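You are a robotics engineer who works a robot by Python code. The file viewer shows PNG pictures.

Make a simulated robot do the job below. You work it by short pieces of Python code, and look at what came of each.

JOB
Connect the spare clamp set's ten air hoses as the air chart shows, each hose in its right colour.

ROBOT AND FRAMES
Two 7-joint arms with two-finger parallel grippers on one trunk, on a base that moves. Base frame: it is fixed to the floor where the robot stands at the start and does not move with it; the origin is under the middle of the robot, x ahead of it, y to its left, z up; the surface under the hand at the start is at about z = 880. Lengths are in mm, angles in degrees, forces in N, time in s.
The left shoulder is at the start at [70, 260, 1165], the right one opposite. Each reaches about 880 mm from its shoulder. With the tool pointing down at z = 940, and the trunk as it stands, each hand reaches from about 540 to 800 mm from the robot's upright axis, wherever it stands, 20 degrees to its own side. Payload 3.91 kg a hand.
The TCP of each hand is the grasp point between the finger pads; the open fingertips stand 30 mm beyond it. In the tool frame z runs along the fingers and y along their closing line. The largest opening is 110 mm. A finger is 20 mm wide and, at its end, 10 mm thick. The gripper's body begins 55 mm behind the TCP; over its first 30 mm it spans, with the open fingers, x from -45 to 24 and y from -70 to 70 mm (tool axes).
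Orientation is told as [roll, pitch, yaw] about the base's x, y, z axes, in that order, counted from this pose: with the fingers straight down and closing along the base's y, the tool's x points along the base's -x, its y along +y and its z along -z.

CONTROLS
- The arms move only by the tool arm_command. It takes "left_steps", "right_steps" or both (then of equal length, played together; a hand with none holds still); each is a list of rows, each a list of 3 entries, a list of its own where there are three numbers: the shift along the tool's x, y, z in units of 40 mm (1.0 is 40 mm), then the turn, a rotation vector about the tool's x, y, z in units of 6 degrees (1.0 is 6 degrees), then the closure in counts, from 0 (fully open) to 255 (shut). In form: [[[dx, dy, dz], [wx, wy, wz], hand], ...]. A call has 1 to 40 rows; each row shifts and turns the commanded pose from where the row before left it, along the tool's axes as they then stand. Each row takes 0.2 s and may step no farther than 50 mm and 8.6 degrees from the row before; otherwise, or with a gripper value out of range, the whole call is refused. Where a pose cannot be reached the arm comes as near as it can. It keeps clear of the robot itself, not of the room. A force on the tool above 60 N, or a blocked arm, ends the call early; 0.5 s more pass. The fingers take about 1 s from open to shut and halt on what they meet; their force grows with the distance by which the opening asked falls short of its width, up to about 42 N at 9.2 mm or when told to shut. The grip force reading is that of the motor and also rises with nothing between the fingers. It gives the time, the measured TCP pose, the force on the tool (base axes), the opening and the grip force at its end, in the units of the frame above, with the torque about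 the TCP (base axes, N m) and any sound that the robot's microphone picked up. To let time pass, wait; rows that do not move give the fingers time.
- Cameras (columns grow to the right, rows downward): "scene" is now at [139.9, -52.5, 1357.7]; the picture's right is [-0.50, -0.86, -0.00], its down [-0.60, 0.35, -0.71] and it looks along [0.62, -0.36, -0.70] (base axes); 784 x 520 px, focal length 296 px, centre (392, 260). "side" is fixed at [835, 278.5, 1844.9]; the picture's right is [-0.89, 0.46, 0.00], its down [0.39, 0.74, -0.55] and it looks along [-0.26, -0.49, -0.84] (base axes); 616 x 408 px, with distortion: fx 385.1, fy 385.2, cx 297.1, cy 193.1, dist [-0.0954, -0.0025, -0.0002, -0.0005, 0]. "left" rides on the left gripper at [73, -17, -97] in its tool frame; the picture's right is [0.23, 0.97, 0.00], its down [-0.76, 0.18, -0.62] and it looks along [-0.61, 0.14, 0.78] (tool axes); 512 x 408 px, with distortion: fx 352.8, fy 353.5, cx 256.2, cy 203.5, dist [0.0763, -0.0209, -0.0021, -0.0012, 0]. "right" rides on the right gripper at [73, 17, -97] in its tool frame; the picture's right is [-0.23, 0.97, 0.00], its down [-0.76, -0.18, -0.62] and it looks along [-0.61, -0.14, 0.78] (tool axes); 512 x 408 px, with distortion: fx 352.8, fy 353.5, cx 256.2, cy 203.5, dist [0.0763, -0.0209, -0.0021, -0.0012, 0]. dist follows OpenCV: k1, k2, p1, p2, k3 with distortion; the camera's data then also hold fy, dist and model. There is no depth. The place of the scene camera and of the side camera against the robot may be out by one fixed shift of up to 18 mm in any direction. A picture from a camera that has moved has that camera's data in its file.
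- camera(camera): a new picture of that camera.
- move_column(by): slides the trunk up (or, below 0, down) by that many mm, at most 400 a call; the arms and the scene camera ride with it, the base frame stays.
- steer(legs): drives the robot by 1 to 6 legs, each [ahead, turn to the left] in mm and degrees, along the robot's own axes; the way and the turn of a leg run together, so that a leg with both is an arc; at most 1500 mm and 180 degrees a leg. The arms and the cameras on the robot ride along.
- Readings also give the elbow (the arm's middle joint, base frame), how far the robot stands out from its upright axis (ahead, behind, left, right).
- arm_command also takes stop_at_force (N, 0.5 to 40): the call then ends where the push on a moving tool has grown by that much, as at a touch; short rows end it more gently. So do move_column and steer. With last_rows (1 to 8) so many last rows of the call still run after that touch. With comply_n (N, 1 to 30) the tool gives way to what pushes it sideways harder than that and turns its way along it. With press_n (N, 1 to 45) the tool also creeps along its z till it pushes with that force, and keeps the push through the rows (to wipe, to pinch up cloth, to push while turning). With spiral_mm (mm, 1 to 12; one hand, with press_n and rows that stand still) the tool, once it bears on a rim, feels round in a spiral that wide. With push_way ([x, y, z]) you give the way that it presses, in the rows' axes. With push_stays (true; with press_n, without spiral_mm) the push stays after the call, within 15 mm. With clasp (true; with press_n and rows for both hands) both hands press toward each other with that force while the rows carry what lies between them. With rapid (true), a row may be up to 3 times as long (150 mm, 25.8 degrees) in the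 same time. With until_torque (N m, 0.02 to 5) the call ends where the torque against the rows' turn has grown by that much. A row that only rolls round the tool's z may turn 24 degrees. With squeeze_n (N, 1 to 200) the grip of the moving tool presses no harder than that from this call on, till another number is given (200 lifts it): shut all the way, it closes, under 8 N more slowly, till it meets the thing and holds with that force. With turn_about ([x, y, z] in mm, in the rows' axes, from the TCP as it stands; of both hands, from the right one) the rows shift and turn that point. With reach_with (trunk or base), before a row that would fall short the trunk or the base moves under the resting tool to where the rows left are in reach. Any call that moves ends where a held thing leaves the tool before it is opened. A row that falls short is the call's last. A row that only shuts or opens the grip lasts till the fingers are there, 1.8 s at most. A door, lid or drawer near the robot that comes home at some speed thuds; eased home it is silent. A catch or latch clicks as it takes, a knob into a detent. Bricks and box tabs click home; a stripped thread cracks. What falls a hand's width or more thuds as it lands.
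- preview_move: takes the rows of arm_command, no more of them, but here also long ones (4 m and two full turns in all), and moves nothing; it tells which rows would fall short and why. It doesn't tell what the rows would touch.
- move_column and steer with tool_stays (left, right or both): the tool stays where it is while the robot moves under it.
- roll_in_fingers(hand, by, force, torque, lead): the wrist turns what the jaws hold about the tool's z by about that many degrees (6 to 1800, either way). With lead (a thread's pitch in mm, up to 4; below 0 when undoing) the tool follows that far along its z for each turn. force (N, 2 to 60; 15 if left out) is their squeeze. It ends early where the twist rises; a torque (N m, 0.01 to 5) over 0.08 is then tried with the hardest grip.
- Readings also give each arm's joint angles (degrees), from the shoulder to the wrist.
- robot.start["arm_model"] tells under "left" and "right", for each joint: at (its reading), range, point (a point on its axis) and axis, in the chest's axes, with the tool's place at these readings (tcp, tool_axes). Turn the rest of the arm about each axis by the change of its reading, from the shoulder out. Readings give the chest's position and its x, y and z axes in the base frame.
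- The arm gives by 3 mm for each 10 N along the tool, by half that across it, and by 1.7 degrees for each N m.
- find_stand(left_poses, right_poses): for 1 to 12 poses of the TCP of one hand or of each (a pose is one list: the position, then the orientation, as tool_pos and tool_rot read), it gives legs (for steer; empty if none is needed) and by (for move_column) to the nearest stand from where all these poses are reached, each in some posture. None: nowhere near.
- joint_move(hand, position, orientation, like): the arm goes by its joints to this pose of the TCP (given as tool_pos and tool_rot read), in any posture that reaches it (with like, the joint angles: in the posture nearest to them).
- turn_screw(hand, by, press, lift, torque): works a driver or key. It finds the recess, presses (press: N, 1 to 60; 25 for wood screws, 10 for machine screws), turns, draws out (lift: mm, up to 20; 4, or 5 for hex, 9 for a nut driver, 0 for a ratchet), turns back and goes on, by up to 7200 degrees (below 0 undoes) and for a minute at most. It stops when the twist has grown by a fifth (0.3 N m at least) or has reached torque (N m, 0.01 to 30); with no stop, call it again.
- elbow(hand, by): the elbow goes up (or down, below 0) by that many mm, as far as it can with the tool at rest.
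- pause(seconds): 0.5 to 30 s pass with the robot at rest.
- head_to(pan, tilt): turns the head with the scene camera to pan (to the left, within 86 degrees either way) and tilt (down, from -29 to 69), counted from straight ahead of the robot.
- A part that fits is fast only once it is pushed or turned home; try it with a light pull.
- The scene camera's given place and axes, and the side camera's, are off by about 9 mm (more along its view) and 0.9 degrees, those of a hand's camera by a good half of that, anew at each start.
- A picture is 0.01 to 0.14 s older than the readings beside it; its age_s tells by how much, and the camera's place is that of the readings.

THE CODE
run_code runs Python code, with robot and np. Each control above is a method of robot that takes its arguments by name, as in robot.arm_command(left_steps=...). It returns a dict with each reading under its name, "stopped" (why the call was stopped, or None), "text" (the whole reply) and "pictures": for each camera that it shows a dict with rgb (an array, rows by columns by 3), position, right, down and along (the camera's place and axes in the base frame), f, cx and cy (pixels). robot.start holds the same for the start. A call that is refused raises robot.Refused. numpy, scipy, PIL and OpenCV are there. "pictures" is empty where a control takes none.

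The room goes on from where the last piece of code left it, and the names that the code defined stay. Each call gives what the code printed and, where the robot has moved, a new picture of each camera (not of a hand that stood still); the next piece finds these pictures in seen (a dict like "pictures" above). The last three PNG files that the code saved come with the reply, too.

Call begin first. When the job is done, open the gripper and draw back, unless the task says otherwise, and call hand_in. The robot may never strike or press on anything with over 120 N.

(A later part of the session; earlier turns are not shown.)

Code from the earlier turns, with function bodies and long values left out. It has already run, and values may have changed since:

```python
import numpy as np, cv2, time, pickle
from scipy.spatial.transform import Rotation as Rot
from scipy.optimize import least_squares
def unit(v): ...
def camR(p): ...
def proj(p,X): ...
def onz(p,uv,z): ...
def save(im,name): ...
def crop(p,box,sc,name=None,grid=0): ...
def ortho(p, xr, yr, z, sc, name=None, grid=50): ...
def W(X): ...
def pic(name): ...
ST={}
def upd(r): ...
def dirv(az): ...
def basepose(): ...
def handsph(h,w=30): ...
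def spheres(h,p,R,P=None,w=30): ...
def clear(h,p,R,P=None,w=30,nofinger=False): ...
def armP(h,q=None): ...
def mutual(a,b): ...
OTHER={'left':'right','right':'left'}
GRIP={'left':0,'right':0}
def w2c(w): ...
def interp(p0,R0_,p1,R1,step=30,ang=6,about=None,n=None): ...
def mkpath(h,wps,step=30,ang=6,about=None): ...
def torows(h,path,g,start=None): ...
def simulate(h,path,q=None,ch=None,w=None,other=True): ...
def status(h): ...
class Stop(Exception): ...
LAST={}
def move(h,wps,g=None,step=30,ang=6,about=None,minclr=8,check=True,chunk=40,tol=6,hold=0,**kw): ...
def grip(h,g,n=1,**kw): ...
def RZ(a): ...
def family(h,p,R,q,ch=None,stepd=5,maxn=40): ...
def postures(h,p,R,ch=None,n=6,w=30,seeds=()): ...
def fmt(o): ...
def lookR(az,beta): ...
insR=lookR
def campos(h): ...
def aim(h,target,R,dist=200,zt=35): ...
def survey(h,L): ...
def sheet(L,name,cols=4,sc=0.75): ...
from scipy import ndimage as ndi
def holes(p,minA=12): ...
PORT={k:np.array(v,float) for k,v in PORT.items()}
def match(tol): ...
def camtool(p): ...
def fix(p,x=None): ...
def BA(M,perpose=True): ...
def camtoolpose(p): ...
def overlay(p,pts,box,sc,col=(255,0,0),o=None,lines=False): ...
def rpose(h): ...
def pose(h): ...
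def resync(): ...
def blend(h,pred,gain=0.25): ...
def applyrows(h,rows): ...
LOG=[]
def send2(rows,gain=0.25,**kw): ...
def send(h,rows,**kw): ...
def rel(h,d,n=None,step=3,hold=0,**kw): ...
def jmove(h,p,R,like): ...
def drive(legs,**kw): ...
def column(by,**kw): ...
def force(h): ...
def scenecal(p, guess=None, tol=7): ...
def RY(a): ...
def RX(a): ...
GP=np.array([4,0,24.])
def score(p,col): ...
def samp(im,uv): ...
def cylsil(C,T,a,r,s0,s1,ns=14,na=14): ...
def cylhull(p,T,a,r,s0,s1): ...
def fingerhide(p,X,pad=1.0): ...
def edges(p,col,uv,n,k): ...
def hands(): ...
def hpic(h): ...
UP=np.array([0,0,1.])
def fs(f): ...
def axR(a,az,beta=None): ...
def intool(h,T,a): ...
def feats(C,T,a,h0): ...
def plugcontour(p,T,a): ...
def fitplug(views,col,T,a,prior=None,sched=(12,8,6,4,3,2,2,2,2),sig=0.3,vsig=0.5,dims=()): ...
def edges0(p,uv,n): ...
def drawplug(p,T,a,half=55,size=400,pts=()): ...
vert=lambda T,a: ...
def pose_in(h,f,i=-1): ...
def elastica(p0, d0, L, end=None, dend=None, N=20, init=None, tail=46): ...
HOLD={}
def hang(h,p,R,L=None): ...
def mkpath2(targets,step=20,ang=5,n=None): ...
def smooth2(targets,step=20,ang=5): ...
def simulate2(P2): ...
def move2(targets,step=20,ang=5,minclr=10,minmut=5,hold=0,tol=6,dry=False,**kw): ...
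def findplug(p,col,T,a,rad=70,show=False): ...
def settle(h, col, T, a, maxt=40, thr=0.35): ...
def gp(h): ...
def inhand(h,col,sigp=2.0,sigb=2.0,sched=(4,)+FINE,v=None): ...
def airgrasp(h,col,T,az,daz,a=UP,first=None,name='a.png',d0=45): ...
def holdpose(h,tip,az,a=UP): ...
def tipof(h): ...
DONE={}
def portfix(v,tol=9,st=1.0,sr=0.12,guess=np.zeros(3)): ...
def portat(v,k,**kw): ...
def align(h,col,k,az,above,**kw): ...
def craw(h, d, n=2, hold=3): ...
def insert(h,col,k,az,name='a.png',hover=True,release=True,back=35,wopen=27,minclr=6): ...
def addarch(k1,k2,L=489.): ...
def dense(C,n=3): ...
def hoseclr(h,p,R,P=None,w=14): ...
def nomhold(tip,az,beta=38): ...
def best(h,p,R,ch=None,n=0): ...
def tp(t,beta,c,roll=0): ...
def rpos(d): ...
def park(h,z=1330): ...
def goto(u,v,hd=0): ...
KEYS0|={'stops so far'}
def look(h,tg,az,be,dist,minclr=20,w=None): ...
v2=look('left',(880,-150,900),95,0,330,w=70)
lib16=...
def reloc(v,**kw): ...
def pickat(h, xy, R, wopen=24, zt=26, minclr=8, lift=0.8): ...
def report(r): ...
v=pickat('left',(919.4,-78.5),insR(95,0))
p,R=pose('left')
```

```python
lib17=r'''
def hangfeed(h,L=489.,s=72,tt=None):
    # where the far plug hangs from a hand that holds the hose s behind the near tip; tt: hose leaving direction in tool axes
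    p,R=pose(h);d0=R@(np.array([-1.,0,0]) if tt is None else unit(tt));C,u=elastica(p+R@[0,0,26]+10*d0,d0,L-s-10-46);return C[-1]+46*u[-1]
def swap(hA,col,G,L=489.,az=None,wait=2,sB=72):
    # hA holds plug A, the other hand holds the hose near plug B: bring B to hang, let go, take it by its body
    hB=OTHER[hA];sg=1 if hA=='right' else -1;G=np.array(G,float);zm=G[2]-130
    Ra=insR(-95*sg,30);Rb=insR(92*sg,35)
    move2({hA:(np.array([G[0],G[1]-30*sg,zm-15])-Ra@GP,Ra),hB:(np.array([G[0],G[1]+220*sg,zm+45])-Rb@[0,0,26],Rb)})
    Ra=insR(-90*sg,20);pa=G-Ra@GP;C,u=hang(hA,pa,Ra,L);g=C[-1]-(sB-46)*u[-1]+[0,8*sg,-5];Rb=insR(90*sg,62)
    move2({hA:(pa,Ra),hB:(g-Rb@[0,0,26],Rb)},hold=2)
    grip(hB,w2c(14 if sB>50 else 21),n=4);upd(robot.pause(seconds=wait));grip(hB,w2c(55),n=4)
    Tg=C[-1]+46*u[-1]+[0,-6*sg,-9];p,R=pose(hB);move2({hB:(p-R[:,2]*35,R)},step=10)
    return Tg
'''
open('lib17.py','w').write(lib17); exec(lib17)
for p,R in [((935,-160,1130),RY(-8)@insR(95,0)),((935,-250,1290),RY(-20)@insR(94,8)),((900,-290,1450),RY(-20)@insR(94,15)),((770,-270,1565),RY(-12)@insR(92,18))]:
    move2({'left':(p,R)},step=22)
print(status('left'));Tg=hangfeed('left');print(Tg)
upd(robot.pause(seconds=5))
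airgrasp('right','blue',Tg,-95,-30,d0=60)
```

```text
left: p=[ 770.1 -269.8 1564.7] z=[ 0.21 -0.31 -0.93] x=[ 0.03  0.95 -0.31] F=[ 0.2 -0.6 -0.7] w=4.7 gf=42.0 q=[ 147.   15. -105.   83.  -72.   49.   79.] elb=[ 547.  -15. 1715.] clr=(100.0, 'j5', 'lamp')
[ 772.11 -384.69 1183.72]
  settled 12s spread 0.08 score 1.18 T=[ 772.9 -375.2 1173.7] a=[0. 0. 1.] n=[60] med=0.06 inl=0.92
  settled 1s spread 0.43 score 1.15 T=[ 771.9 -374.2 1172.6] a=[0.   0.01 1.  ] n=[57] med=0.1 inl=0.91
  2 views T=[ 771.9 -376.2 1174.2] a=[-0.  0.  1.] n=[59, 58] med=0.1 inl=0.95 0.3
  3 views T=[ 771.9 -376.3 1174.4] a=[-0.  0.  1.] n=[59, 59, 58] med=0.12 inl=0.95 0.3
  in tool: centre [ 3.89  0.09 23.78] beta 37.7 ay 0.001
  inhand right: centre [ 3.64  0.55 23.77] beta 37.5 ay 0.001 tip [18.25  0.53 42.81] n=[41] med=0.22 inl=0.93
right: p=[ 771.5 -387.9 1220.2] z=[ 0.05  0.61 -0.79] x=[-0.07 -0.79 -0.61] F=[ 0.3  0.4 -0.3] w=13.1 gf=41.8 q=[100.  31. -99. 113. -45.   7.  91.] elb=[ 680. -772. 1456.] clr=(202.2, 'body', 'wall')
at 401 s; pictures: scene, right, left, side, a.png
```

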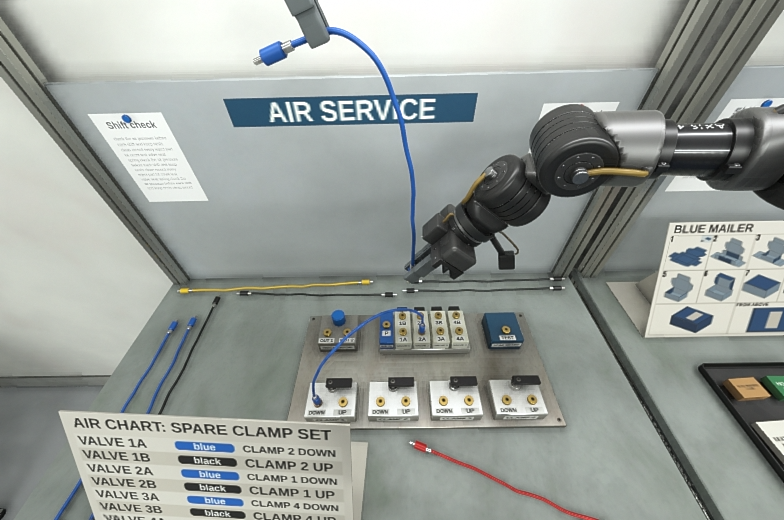

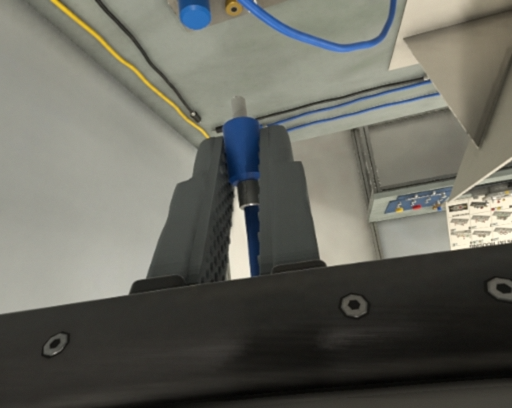

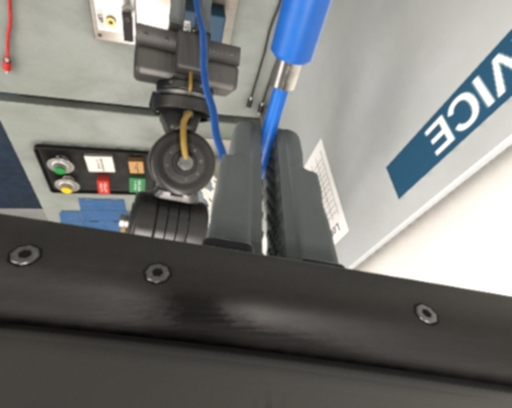

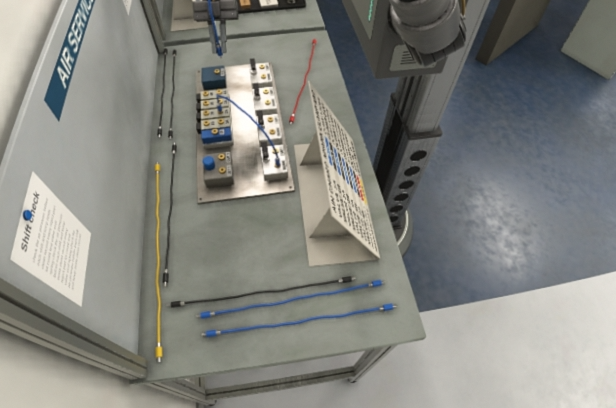

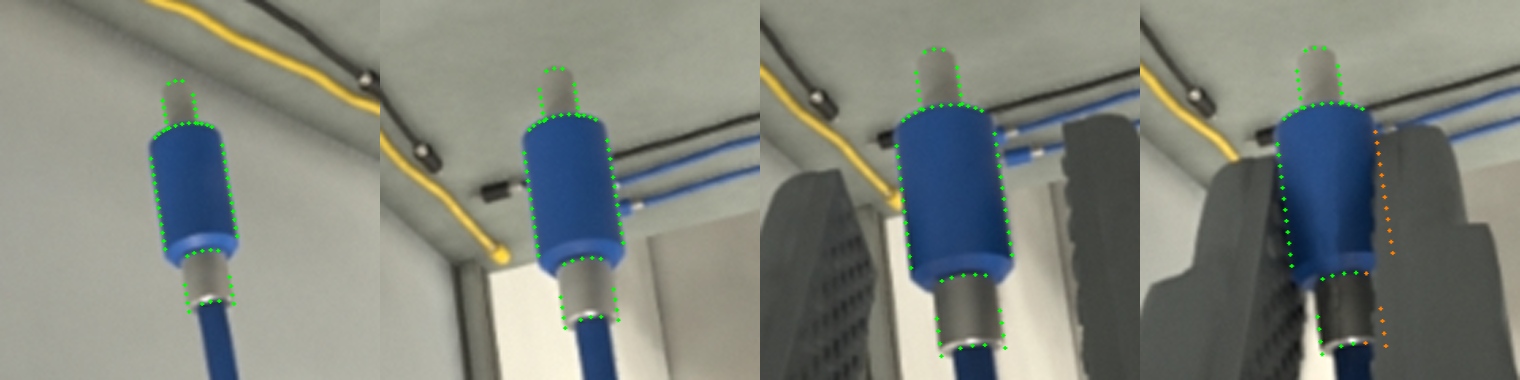

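```python
def leanpose(h,G,az,phi,lean=20):
    a=unit(UP+np.tan(np.radians(lean))*dirv(phi));return holdpose(h,np.array(G,float)-24*a,az,a)
def swing(h,G,az,phi0,phi1,lean=20,L=489.,az0=None):
    # turn the plane in which the hose falls, slowly, with the far plug free
    p,R=pose(h);G0=p+R@(HOLD[h][0]+24*HOLD[h][1]);n=max(14,int(abs(phi1-phi0)/3.2));n=min(n,39);az0=az if az0 is None else az0
    tt=(1-np.cos(np.pi*np.arange(1,n+1)/n))/2;move2({h:leanpose(h,G0,az0,phi0,lean)},step=8,ang=2)
    path=[leanpose(h,G0+(np.array(G)-G0)*t,az0+(az-az0)*t,phi0+(phi1-phi0)*t,lean) for t in tt];sm=simulate2({h:path})
    if sm['mut'][0]<10 or sm[h]['clr'][0]<20 or sm[h]['err']>3: raise Stop(str(sm))
    r=send(h,torows(h,path,GRIP[h]))
    if r['stopped']: raise Stop(r['stopped'])
    C,u=hang(h,*pose(h),L);return C[-1]+46*u[-1]+[0,0,-9]
Tg=swap('right','blue',(760,-400,1510));print(Tg)
p,R=pose('left');move2({'left':(p+[60,70,40],insR(75,45))})
Tg=swing('right',(700,-350,1510),-110,90,-15,az0=-90);print(Tg,status('right'))
upd(robot.pause(seconds=8))
R=insR(95,45);move2({'left':(Tg+24*UP-R@GP-R[:,2]*80,R)},step=15,hold=2)
v=hpic('left');T,s_=findplug(v,'blue',Tg,UP,rad=110);print(T,s_);save(drawplug(v,T,UP,90,500,[Tg+24*UP]),'a.png')
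```

```text
[ 759.07 -282.65 1173.54]
[ 819.51 -381.89 1170.49] right: p=[ 703.8 -363.1 1530. ] z=[-0.06  0.64 -0.76] x=[-0.47 -0.69 -0.55] F=[ 0.1  0.  -1.2] w=13.1 gf=41.6 q=[126.  26. -77. 100. -62.  42. 132.] elb=[ 628. -745. 1618.] clr=(167.0, 'j5', 'lamp')
[ 819.74 -396.93 1138.19] 0.8
at 440 s; pictures: scene, right, left, side, a.png
```

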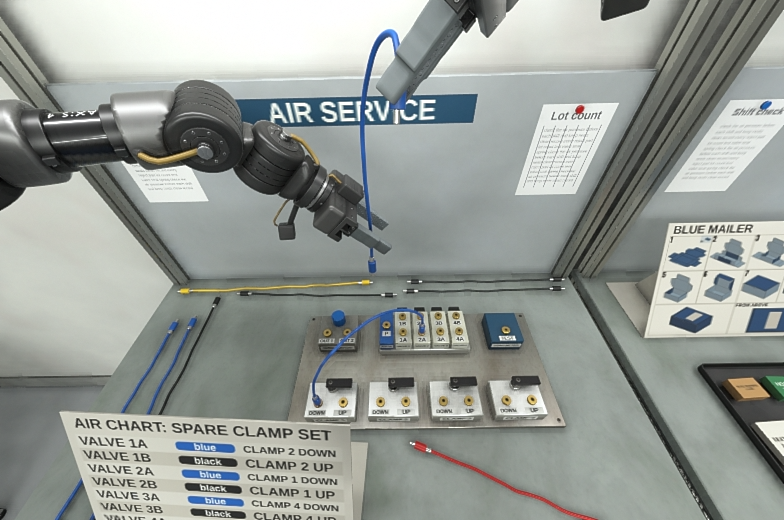

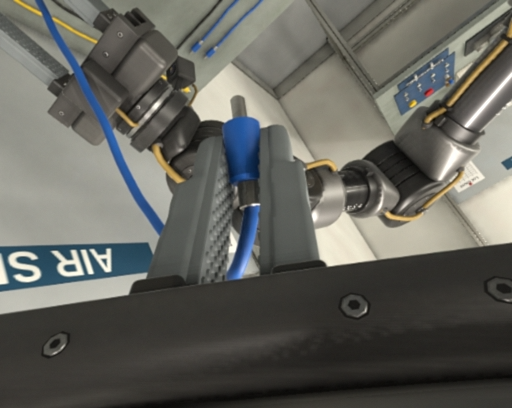

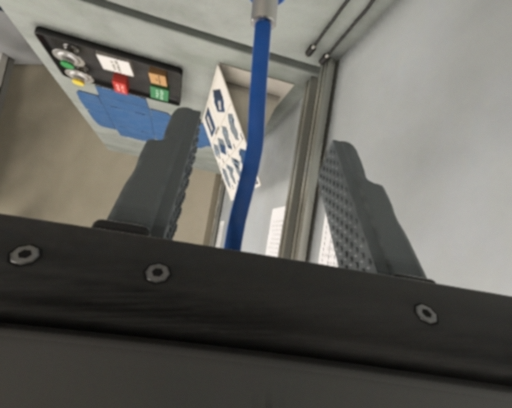

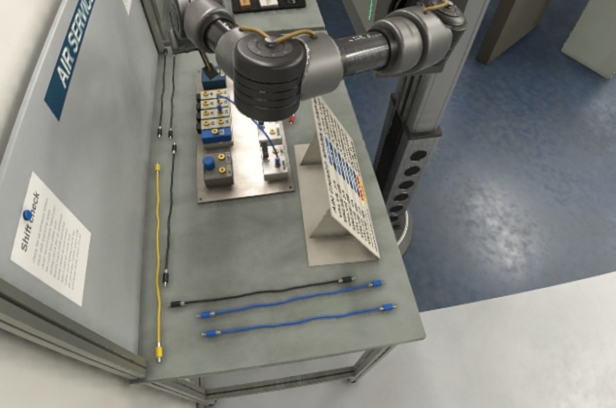

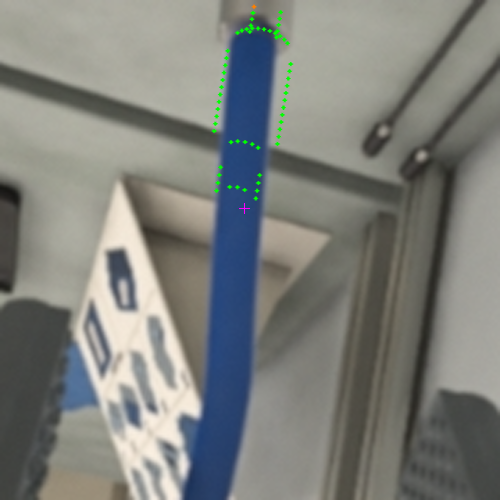

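```python
sc=pic('scene');up=crop(sc,(290,290,560,430),5,grid=20)
def brass(p):
    im=cv2.resize(p['rgb'].astype(np.float32),None,fx=3,fy=3,interpolation=cv2.INTER_CUBIC);r,g,b=im[...,0],im[...,1],im[...,2];y=(r+g)/2-b
    m=ndi.binary_fill_holes((y>0.3*(r+g)/2)&(y>30)&(g>0.6*r)&(r>g));lab,n=ndi.label(m);out=[]
    for i in range(1,n+1):
        A=(lab==i).sum()/9
        if 25<A<150: cy,cx=ndi.center_of_mass(lab==i);out.append(((cx+.5)/3-.5,(cy+.5)/3-.5))
    return np.array(out)
Bc=brass(sc);PP=[];UU=[]
for k,X in PORT.items():
    if k in DONE: continue
    uv=proj(sc,X-[0,0,3.5])[0]+[1.5,-3];d=np.linalg.norm(Bc-uv,axis=1)
    if d.min()<5: PP.append(X-[0,0,3.5]);UU.append(Bc[d.argmin()])
TA,aA=tipof('right');print(len(PP),TA,proj(sc,TA))
save(np.hstack([crop(sc,(360,80,430,140),8,grid=10),crop(sc,(340,235,410,295),8,grid=10)]),'a.png')
```

```text
11 [ 692.19 -348.01 1487.54] [[395.62 138.28]]
at 443 s; pictures: a.png
```

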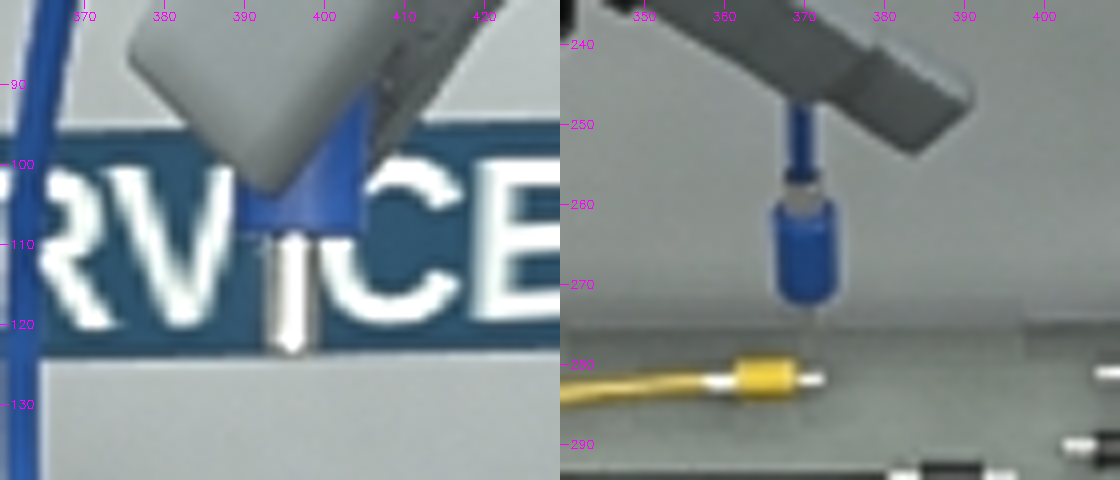

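```python
lib18=r'''
SX=np.zeros(6)
def sfix(p,x=None):
    x=SX if x is None else x;q=dict(p);M=camR(p);q['position']=p['position']+x[:3]@M;M2=Rot.from_rotvec(np.radians(x[3:])).as_matrix()@M
    q['right'],q['down'],q['along']=M2;return q
def spic(): return sfix(pic('scene'))
def sceneguess(col,T,rad=45,n=3):
    out=[]
    for i in range(n):
        s_=spic();T2,sc_=findplug(s_,col,T,UP,rad=rad);uv=proj(s_,T2+24*UP)[0];out.append(np.r_[onz(s_,uv,T[2]+24)-24*UP,sc_])
        if i<n-1: upd(robot.pause(seconds=0.5))
    out=np.array(out);print('  scene guess',out.round(1).tolist());return np.median(out[:,:3],0),s_
'''
open('lib18.py','w').write(lib18); exec(lib18)
PP2=np.array(PP+[TA]);UU2=np.array(UU+[[396,123.7]])
r=least_squares(lambda x:np.r_[((proj(sfix(sc,x),PP2)-UU2)/0.4).ravel(),x[:3]/12,x[3:]/0.9],np.zeros(6),loss='soft_l1');SX=r.x;print(SX,np.abs(r.fun[:-6]).max()*.4)
p,R=pose('left');move2({'left':(p+[0,110,10],R)},step=12)
upd(robot.pause(seconds=10))
T,s_=sceneguess('blue',Tg)
airgrasp('left','blue',T,65,30,d0=60)
```

```text
[-3.51 15.26 -1.77 -0.26  0.01 -1.46] 1.5148220539581416
  scene guess [[795.5, -299.3, 1170.5, 0.3], [795.5, -299.3, 1170.5, 0.3], [795.5, -299.3, 1170.5, 0.3]]
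  settled 2s spread 0.32 score 1.05 T=[ 797.1 -303.3 1165.9] a=[ 0.08 -0.01  1.  ] n=[56] med=0.1 inl=0.98
  settled 2s spread 0.62 score 1.15 T=[ 794.4 -298.  1168.9] a=[ 0.09 -0.03  0.99] n=[61] med=0.08 inl=0.98
  2 views T=[ 795.2 -297.2 1169.3] a=[ 0.1  -0.02  0.99] n=[59, 63] med=0.11 inl=0.98 0.5
  3 views T=[ 794.9 -297.  1169.6] a=[ 0.1  -0.02  0.99] n=[59, 63, 62] med=0.1 inl=0.98 0.7
  in tool: centre [ 3.92  0.08 23.65] beta 38.0 ay 0.002
  inhand left: centre [ 3.59  0.99 24.59] beta 38.1 ay 0.003 tip [18.41  0.91 43.48] n=[39] med=0.1 inl=1.0
left: p=[ 802.8 -287.2 1214.9] z=[-0.33 -0.54 -0.77] x=[ 0.27  0.73 -0.63] F=[ 0.3  0.6 -0.4] w=13.5 gf=42.2 q=[ 104.   21. -112.   85.  -46.   45.   56.] elb=[ 697.   23. 1479.] clr=(121.9, 'j6', 'wall')
at 477 s; pictures: scene, left, side, a.png
```

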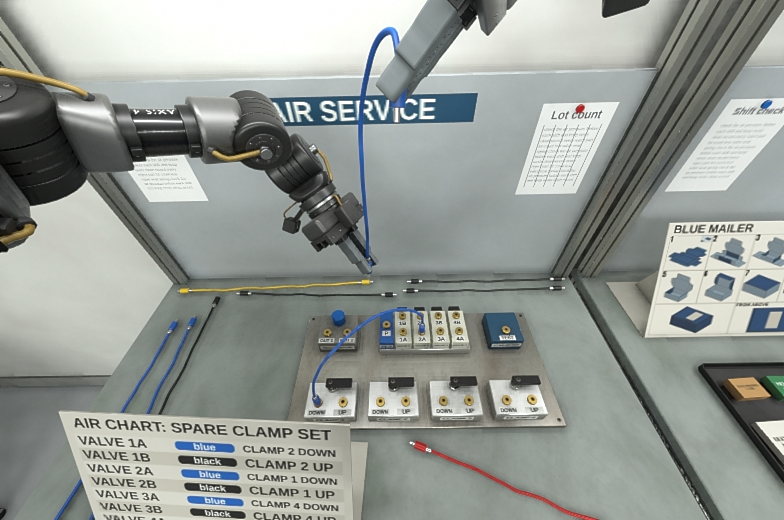

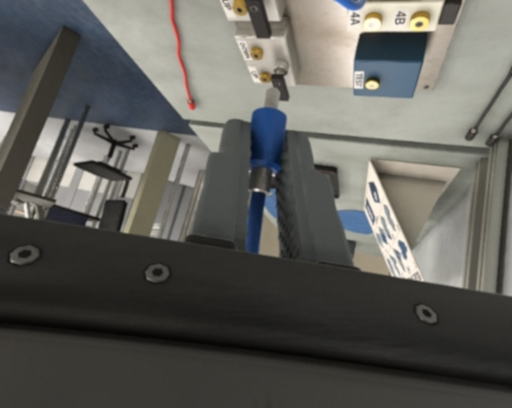

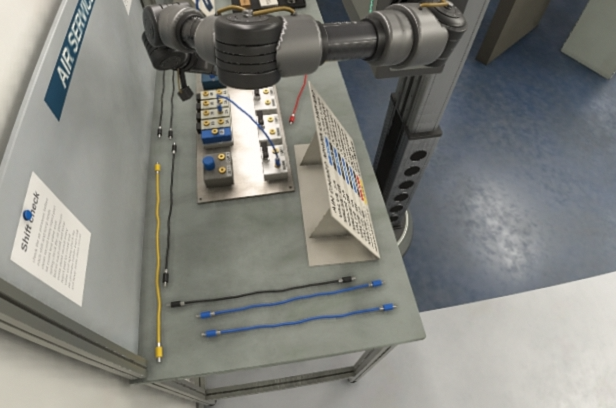

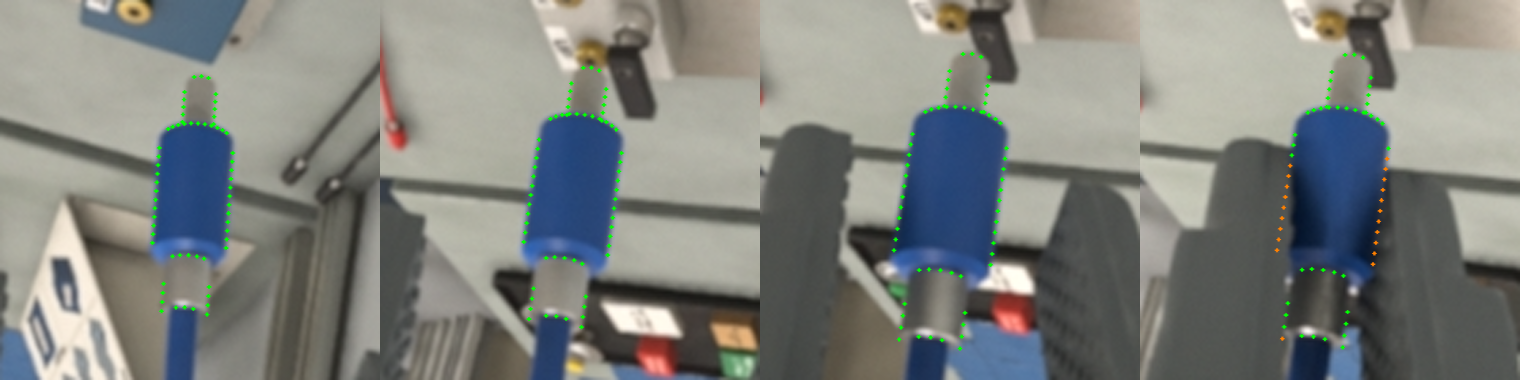

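```python
def hosecheck(targets):
    P2=smooth2(targets,10,3)
    for h in P2:
        L=[(hoseclr(h,p,R,None,ST[h+'_gripper_width'])[0],i) for i,(p,R) in enumerate(P2[h])];print('  hose clr',h,min(L),'/',len(L))
def go2(tl=None,tr=None,**kw):
    T={h:t for h,t in(('left',tl),('right',tr)) if t is not None};hosecheck(T);return move2(T,**kw)
go2(holdpose('left',(830,-320,1170),65),holdpose('right',(650,-350,1200),-115))
go2(holdpose('left',PORT['1A']+[12,8,45],65),holdpose('right',PORT['C2D']+[-5,-10,70],-115),hold=2)
print(status('left'));print(status('right'))
```

```text
hose clr left ((112, 'finger', '2A-C1D'), 0) / 49
  hose clr right ((156, 'finger', '2A-C1D'), 48) / 49
  hose clr left ((29, 'body', '2A-C1D'), 32) / 33
  hose clr right ((67, 'body', '2A-C1D'), 30) / 33
left: p=[ 825.4 -342.3 1040.7] z=[-0.26 -0.56 -0.79] x=[ 0.34  0.71 -0.62] F=[0.4 0.1 0.1] w=13.5 gf=41.9 q=[  86.    9. -118.   69.  -34.   35.   47.] elb=[ 717.  -52. 1366.] clr=(73.3, 'cam', 'knob')
right: p=[ 641.2 -328.5 1048. ] z=[ 0.26  0.55 -0.79] x=[-0.34 -0.72 -0.61] F=[-0.8 -0.6 -0.6] w=13.1 gf=43.0 q=[  70.   19. -100.  127.  -50.  -46.  111.] elb=[ 685. -699. 1272.] clr=(28.1, 'body', 'chart')
at 487 s; pictures: scene, right, left, side
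```

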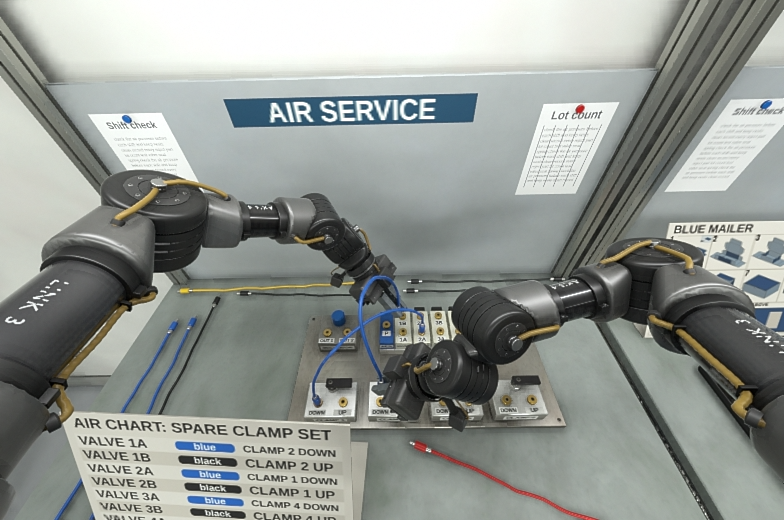

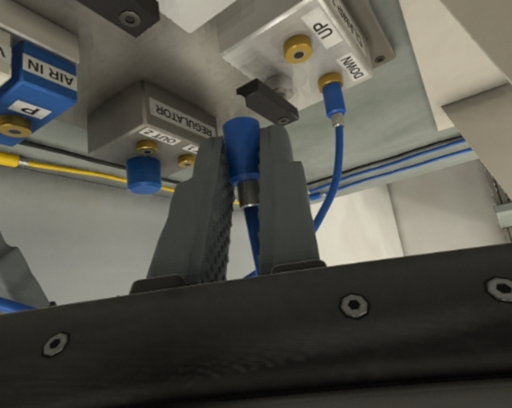

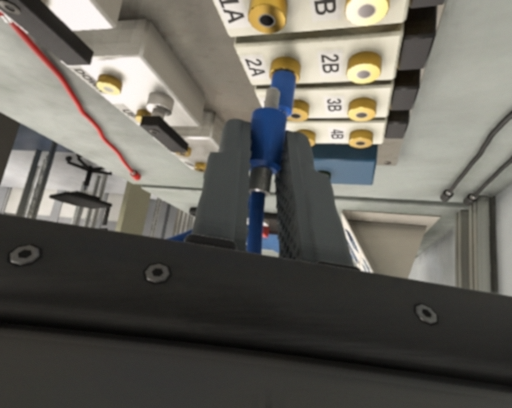

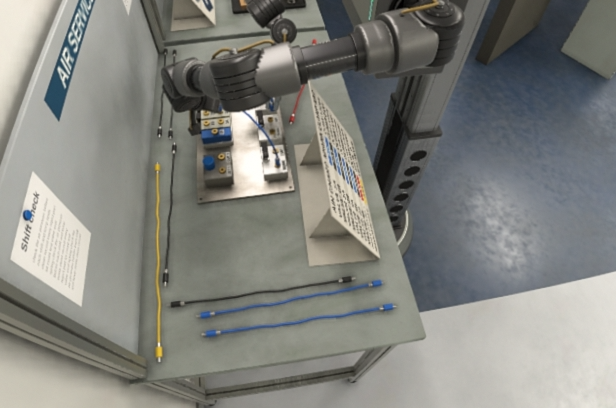

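```python
insert('left','blue','1A',65)
p,R=pose('left');go2((p+[25,70,90],R),None);print(status('left'))
```

```text
inhand left: centre [ 3.57  0.98 24.67] beta 38.1 ay 0.002 tip [18.37  0.94 43.56] n=[37] med=0.18 inl=0.84
  port 1A: shift [ 0.81 -2.45 -0.25] from ['1A', '1B', '2B', '3B'] err [0.1 0.1 0.1 0.1]
  tip-port [-1.15  1.89 22.23] tilt [-0.1  0.1]
  inhand left: centre [ 3.49  0.99 24.73] beta 38.1 ay 0.001 tip [18.29  0.98 43.62] n=[39] med=0.16 inl=0.92
  port 1A: shift [ 0.13 -3.28  0.14] from ['1A', '1B', '2B', '3B'] err [0.2 0.1 0.1 0.1]
  tip-port [0.68 0.73 6.61] tilt [-0.1  0. ]
   >> ['heard: snap']
   in:1.3mm/3N(-1,-0) push:5.1mm/5N(-0,-0) push:5.8mm/11N(-1,1) push:10.1mm/8N(-1,0) home:10.4mm/10N(-1,1) pull:10.3mm/-2N(-1,-1) pull:9.5mm/-3N(-2,1) pull:9.5mm/-3N(-2,1) pull:9.4mm/-3N(-2,-1) rest:9.4mm/-0N(-2,0)
Traceback (most recent call last):
  File "code57", line 2, in <module>
    insert('left','blue','1A',65)
    ~~~~~~^^^^^^^^^^^^^^^^^^^^^^^
Stop: not home
at 511 s; pictures: scene, left, side, a.png
```

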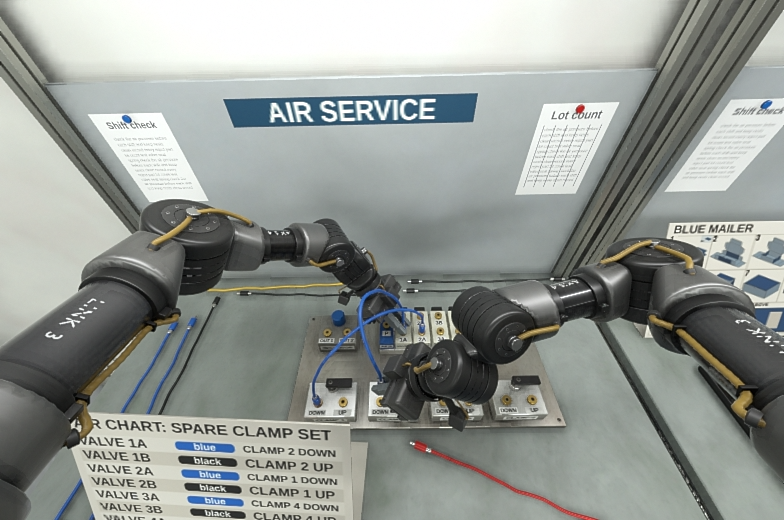

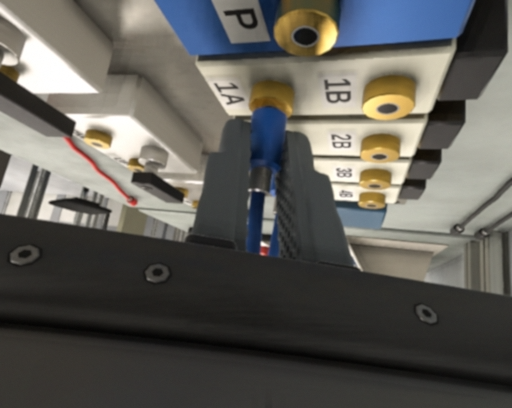

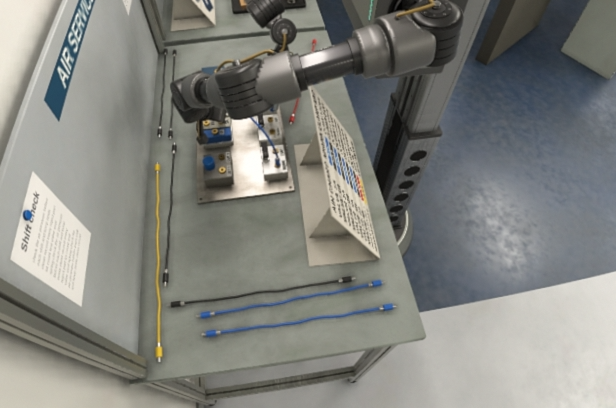

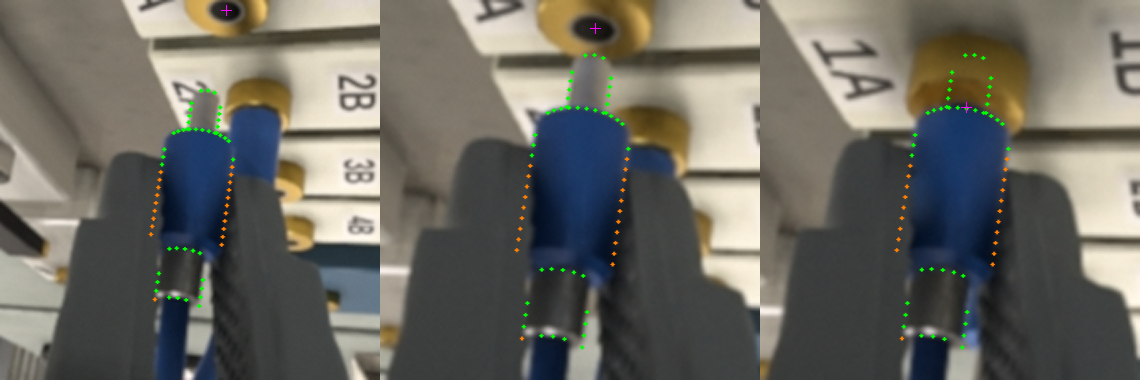

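```python
def depth(h,col,k):
    v,f,HOLD[h]=inhand(h,col,sigp=0.7,sigb=1.0);X,ks=portat(v,k,tol=14,st=4,sr=0.3);T,a=tipof(h);print('  depth',(X-T).round(2));return v,X
v,X=depth('left','blue','1A');o1=drawplug(v,*tipof('left'),50,500,[X])
r=grip('left',255,n=4);F0=force('left');print(F0)
for i in range(6):
    r=craw('left',(0,0,-2));F=force('left')-F0;v=hpic('left');X,ks=portat(v,'1A',tol=20,st=6,sr=0.3);print(i,F.round(1),(X-tipof('left')[0]).round(1),rpose('left')[0])
    if F[2]>17: break
save(np.hstack([o1,drawplug(v,*tipof('left'),50,500,[X])]),'a.png')
```

```text
inhand left: centre [ 3.72  0.88 24.62] beta 38.4 ay -0.000 tip [18.62  0.9  43.44] n=[27] med=0.14 inl=1.0
  port 1A: shift [ 0.33 -2.2   2.16] from ['1B', '2B', 'P'] err [0.1 0.1 0. ]
  depth [0.12 0.71 9.73]
[-0.82  0.41  0.35]
  port 1A: shift [ 0.19 -2.45 -0.5 ] from ['1B', '2B', 'P'] err [0.1 0.  0. ]
0 [-0.2  0.4  2.2] [0.1 0.5 9.6] [ 812.81 -353.94  986.1 ]
  port 1A: shift [ 0.18 -2.52 -2.49] from ['1B', '2B', 'P'] err [0.1 0.  0.1]
1 [-0.5  0.2  6.7] [0.1 0.5 9.7] [ 812.78 -353.84  986.1 ]
  port 1A: shift [ 0.18 -2.54 -3.43] from ['1B', '2B', 'P'] err [0.1 0.  0. ]
2 [-0.6  0.7  8.4] [ 0.1  0.5 10.7] [ 813.35 -353.02  986.3 ]
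  port 1A: shift [ 0.2  -2.64 -3.84] from ['1B', '2B', 'P'] err [0.1 0.  0.1]
3 [1.2 0.3 9.4] [ 0.1  0.4 12.3] [ 813.51 -353.18  984.3 ]
  port 1A: shift [ 0.18 -2.73 -5.83] from ['1B', '2B', 'P'] err [0.1 0.  0. ]
4 [-0.8  1.2 12.9] [ 0.1  0.3 12.3] [ 813.7  -353.12  984.3 ]
  port 1A: shift [ 0.19 -2.68 -7.84] from ['1B', '2B', 'P'] err [0.1 0.  0.1]
5 [ 0.8  1.2 17. ] [ 0.1  0.3 12.3] [ 813.57 -353.06  984.3 ]
at 527 s; pictures: scene, side, a.png
```

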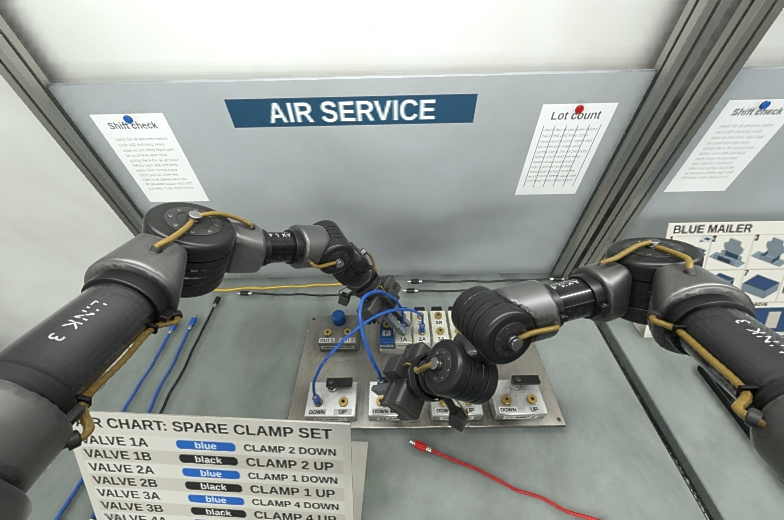

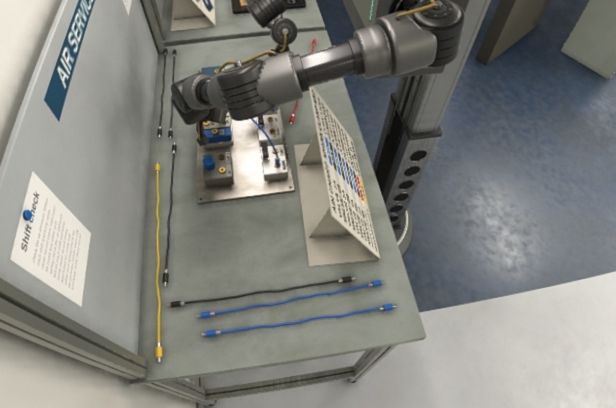

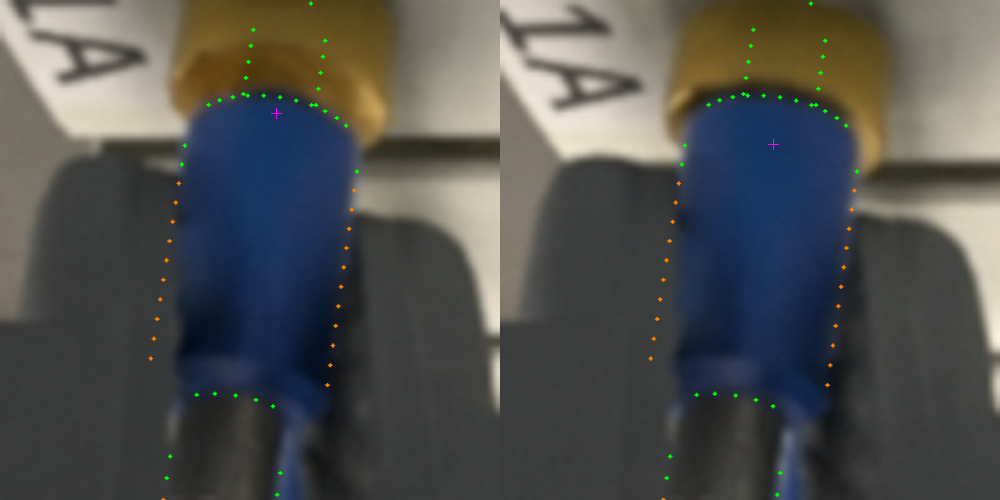

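```python
for dz in (7,3,2,-2.5):
    r=craw('left',(0,0,dz),n=4);F=force('left')-F0;v=hpic('left');X,ks=portat(v,'1A',tol=20,st=6,sr=0.3);print(F.round(1),(X-tipof('left')[0]).round(1))
```

```text
port 1A: shift [ 0.19 -2.54 -0.73] from ['1B', '2B', 'P'] err [0.1 0.  0. ]
[ 0.3 -1.5  1.5] [ 0.1  0.5 12.4]
  port 1A: shift [ 0.22 -2.42  1.31] from ['1B', '2B', 'P'] err [0.1 0.1 0. ]
[ 0.6 -0.7 -0.9] [ 0.1  0.6 11.5]
  port 1A: shift [ 0.19 -2.18  0.92] from ['1B', '2B', 'P'] err [0.1 0.1 0. ]
[-0.4 -0.1 -3.5] [0.1 0.8 9.1]
  port 1A: shift [ 0.18 -2.53 -1.8 ] from ['1B', '2B', 'P'] err [0.1 0.  0. ]
[-0.2 -1.  -0. ] [0.1 0.5 8.8]
at 539 s; pictures: scene, left, side
```

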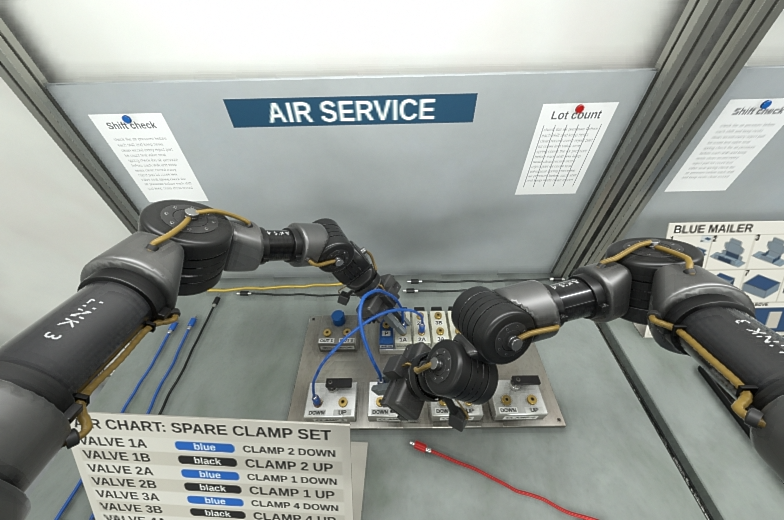

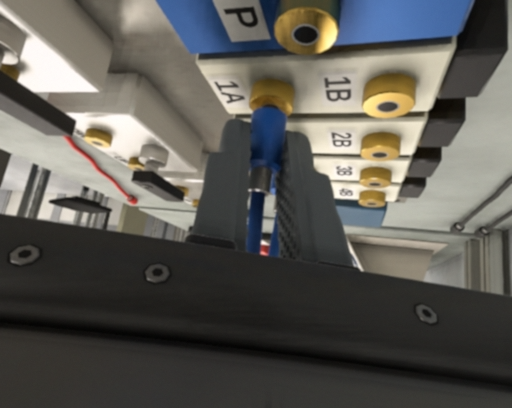

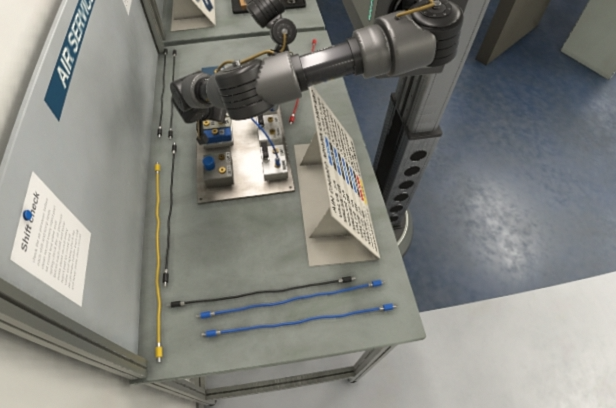

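```python
def probe(h,k,steps,lim=9,hi=22):
    for dz in steps:
        r=craw(h,(0,0,dz),n=2,hold=5);F=force(h)-F0;v=hpic(h);d,Q,ks,e=portfix(v,tol=22,st=6,sr=0.3,guess=probe.g);probe.g=d;c0=v['tool'][0];X=Q@(PORT[k]-c0)+c0+d
        print(f'dz {dz:5.1f} F',F.round(1),'depth',(X-tipof(h)[0]).round(1),len(ks),'tq',W(ST[h+'_ft_torque']).round(2))
        if F[2]<-lim or F[2]>hi: break
probe.g=np.array([0.2,-2.5,-1.8])
probe('left','1A',[1.5]*9)
```

```text
dz   1.5 F [ 0.6 -3.1 -0.1] depth [0.1 0.5 8.8] 3 tq [-0.06  0.    0.  ]
dz   1.5 F [ 0.  -2.3 -3.2] depth [0.1 0.6 8.9] 3 tq [ 0.02  0.03 -0.02]
dz   1.5 F [-0.4  0.2 -0.3] depth [0.1 0.4 5.2] 4 tq [0.03 0.11 0.  ]
dz   1.5 F [ 0.4 -0.6 -0.3] depth [0.1 0.7 5.5] 3 tq [ 0.07  0.01 -0.03]
   >> ['heard: pop']
dz   1.5 F [ 0.2  0.3 -0.3] depth [0.1 0.6 3.4] 3 tq [ 0.03  0.03 -0.01]
dz   1.5 F [ 0.5 -0.2 -0.2] depth [0.1 0.9 1.5] 2 tq [-0.03  0.04  0.  ]
dz   1.5 F [ 0.7 -0.4 -0.2] depth [-0.5  0.7 -0. ] 3 tq [-0.    0.01  0.02]
dz   1.5 F [ 1.1 -0.4 -0.1] depth [-0.2  0.  -2. ] 2 tq [-0.01 -0.01 -0.01]
dz   1.5 F [ 0.9 -0.2 -0.3] depth [ 0.2  0.3 -2.8] 3 tq [-0.03  0.03  0.  ]
at 560 s; pictures: scene, left, side
```

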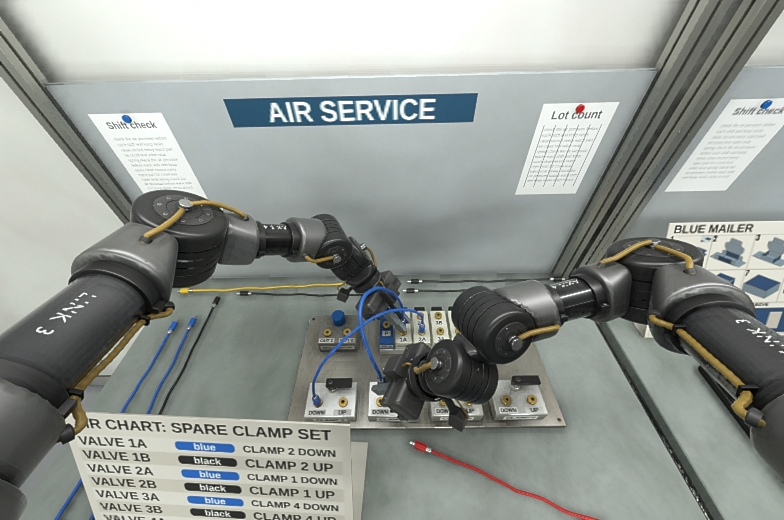

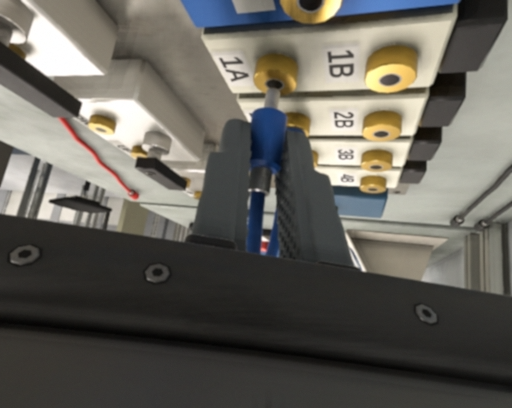

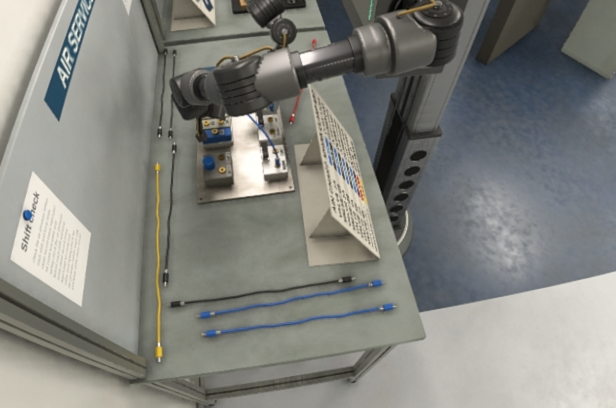

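```python
probe('left','1A',[-4,-4,-4,-3,-3,-2,-2,-2,-2,-2,-2],hi=19)
probe('left','1A',[5,2,1,1,1,0.7,0.7],lim=3)
```

```text
dz  -4.0 F [ 0.8 -0.7 -0.5] depth [0.3 0.9 0. ] 3 tq [-0.02 -0.01  0.01]
dz  -4.0 F [0.7 0.  2.8] depth [0.1 0.6 3.5] 3 tq [-0.02  0.03 -0.02]
dz  -4.0 F [0.7 0.1 4.7] depth [0.1 0.5 6.3] 3 tq [-0.07  0.05 -0.05]
dz  -3.0 F [1.9 0.7 8.9] depth [0.2 0.4 7.6] 3 tq [-0.07  0.02  0.03]
   >> ['heard: snap']
dz  -3.0 F [1.8 1.4 8.3] depth [ 0.2  0.4 11. ] 3 tq [ 0.01 -0.02  0.  ]
dz  -2.0 F [0.5 1.7 9.6] depth [ 0.1  0.5 12.5] 3 tq [-0.04  0.07  0.  ]
dz  -2.0 F [ 1.6  2.2 14. ] depth [ 0.1  0.3 12.3] 3 tq [-0.02  0.12 -0.01]
dz  -2.0 F [ 1.2  2.4 18.4] depth [ 0.1  0.2 12.3] 3 tq [-0.06  0.15  0.  ]
dz  -2.0 F [ 1.2  2.9 22.4] depth [ 0.1  0.2 12.3] 3 tq [-0.07  0.19  0.01]
dz   5.0 F [ 0.1  1.5 11.2] depth [ 0.1  0.5 12.5] 3 tq [-0.06  0.14 -0.01]
dz   2.0 F [ 0.6 -0.1  6.9] depth [ 0.1  0.5 12.4] 3 tq [-0.05  0.09 -0.04]
dz   1.0 F [ 0.5 -0.2  4.7] depth [ 0.1  0.5 12.4] 3 tq [-0.12  0.07  0.04]
dz   1.0 F [ 0.7 -0.2  5. ] depth [ 0.1  0.5 12.5] 3 tq [-0.05  0.07 -0.03]
dz   1.0 F [ 0.7 -0.2  0.5] depth [ 0.1  0.6 12.5] 3 tq [-0.02  0.06 -0.04]
dz   0.7 F [ 0.4 -0.6 -0.3] depth [ 0.1  0.6 12.5] 3 tq [ 0.02  0.04 -0.02]
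dz   0.7 F [ 0.2  0.3 -0.6] depth [ 0.1  0.6 12.5] 3 tq [0.01 0.03 0.02]
at 592 s; pictures: scene, left, side
```

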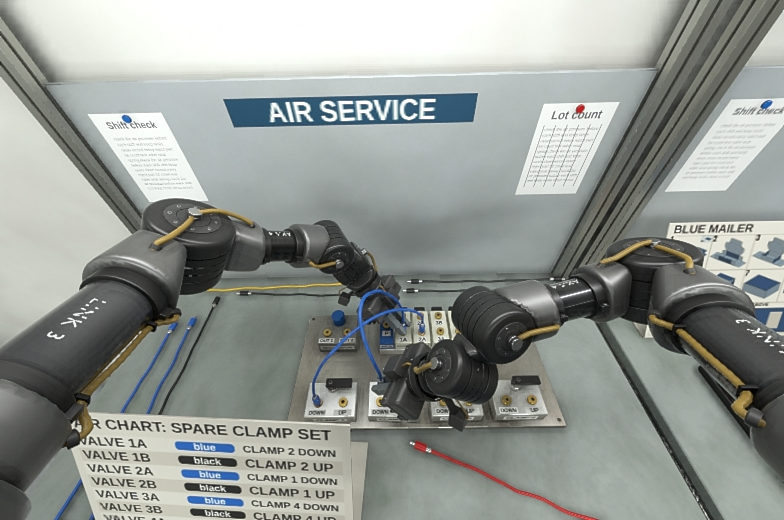

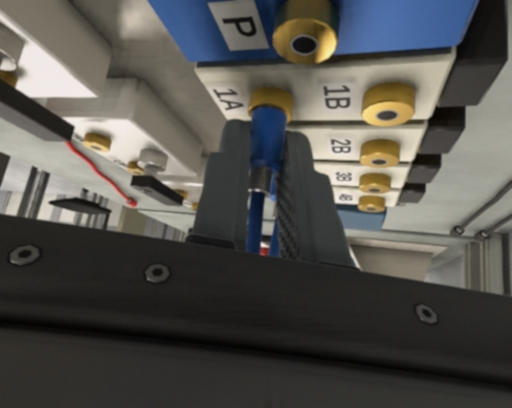

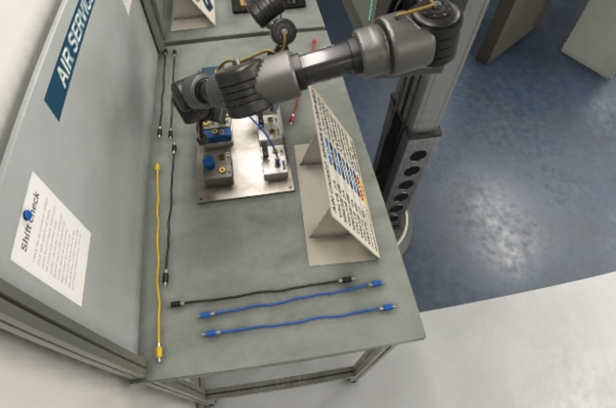

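```python
probe('left','1A',[0.8,0.8,0.8,0.8,0.8],lim=6)
```

```text
dz   0.8 F [-0.2  2.  -0.5] depth [ 0.1  0.8 12.6] 3 tq [ 0.15  0.05 -0.01]
dz   0.8 F [-0.4  2.  -2.5] depth [ 0.1  0.8 12.5] 3 tq [ 0.19  0.05 -0.05]
dz   0.8 F [-0.2  2.  -2.3] depth [ 0.1  0.8 12.4] 3 tq [ 0.17  0.02 -0.01]
dz   0.8 F [-0.4  1.3 -3.6] depth [ 0.1  0.9 11.4] 3 tq [ 0.17  0.03 -0.02]
dz   0.8 F [-0.8  1.3 -3.5] depth [ 0.1  1.  10.2] 3 tq [ 0.15  0.02 -0.02]
at 600 s; pictures: scene, side
```

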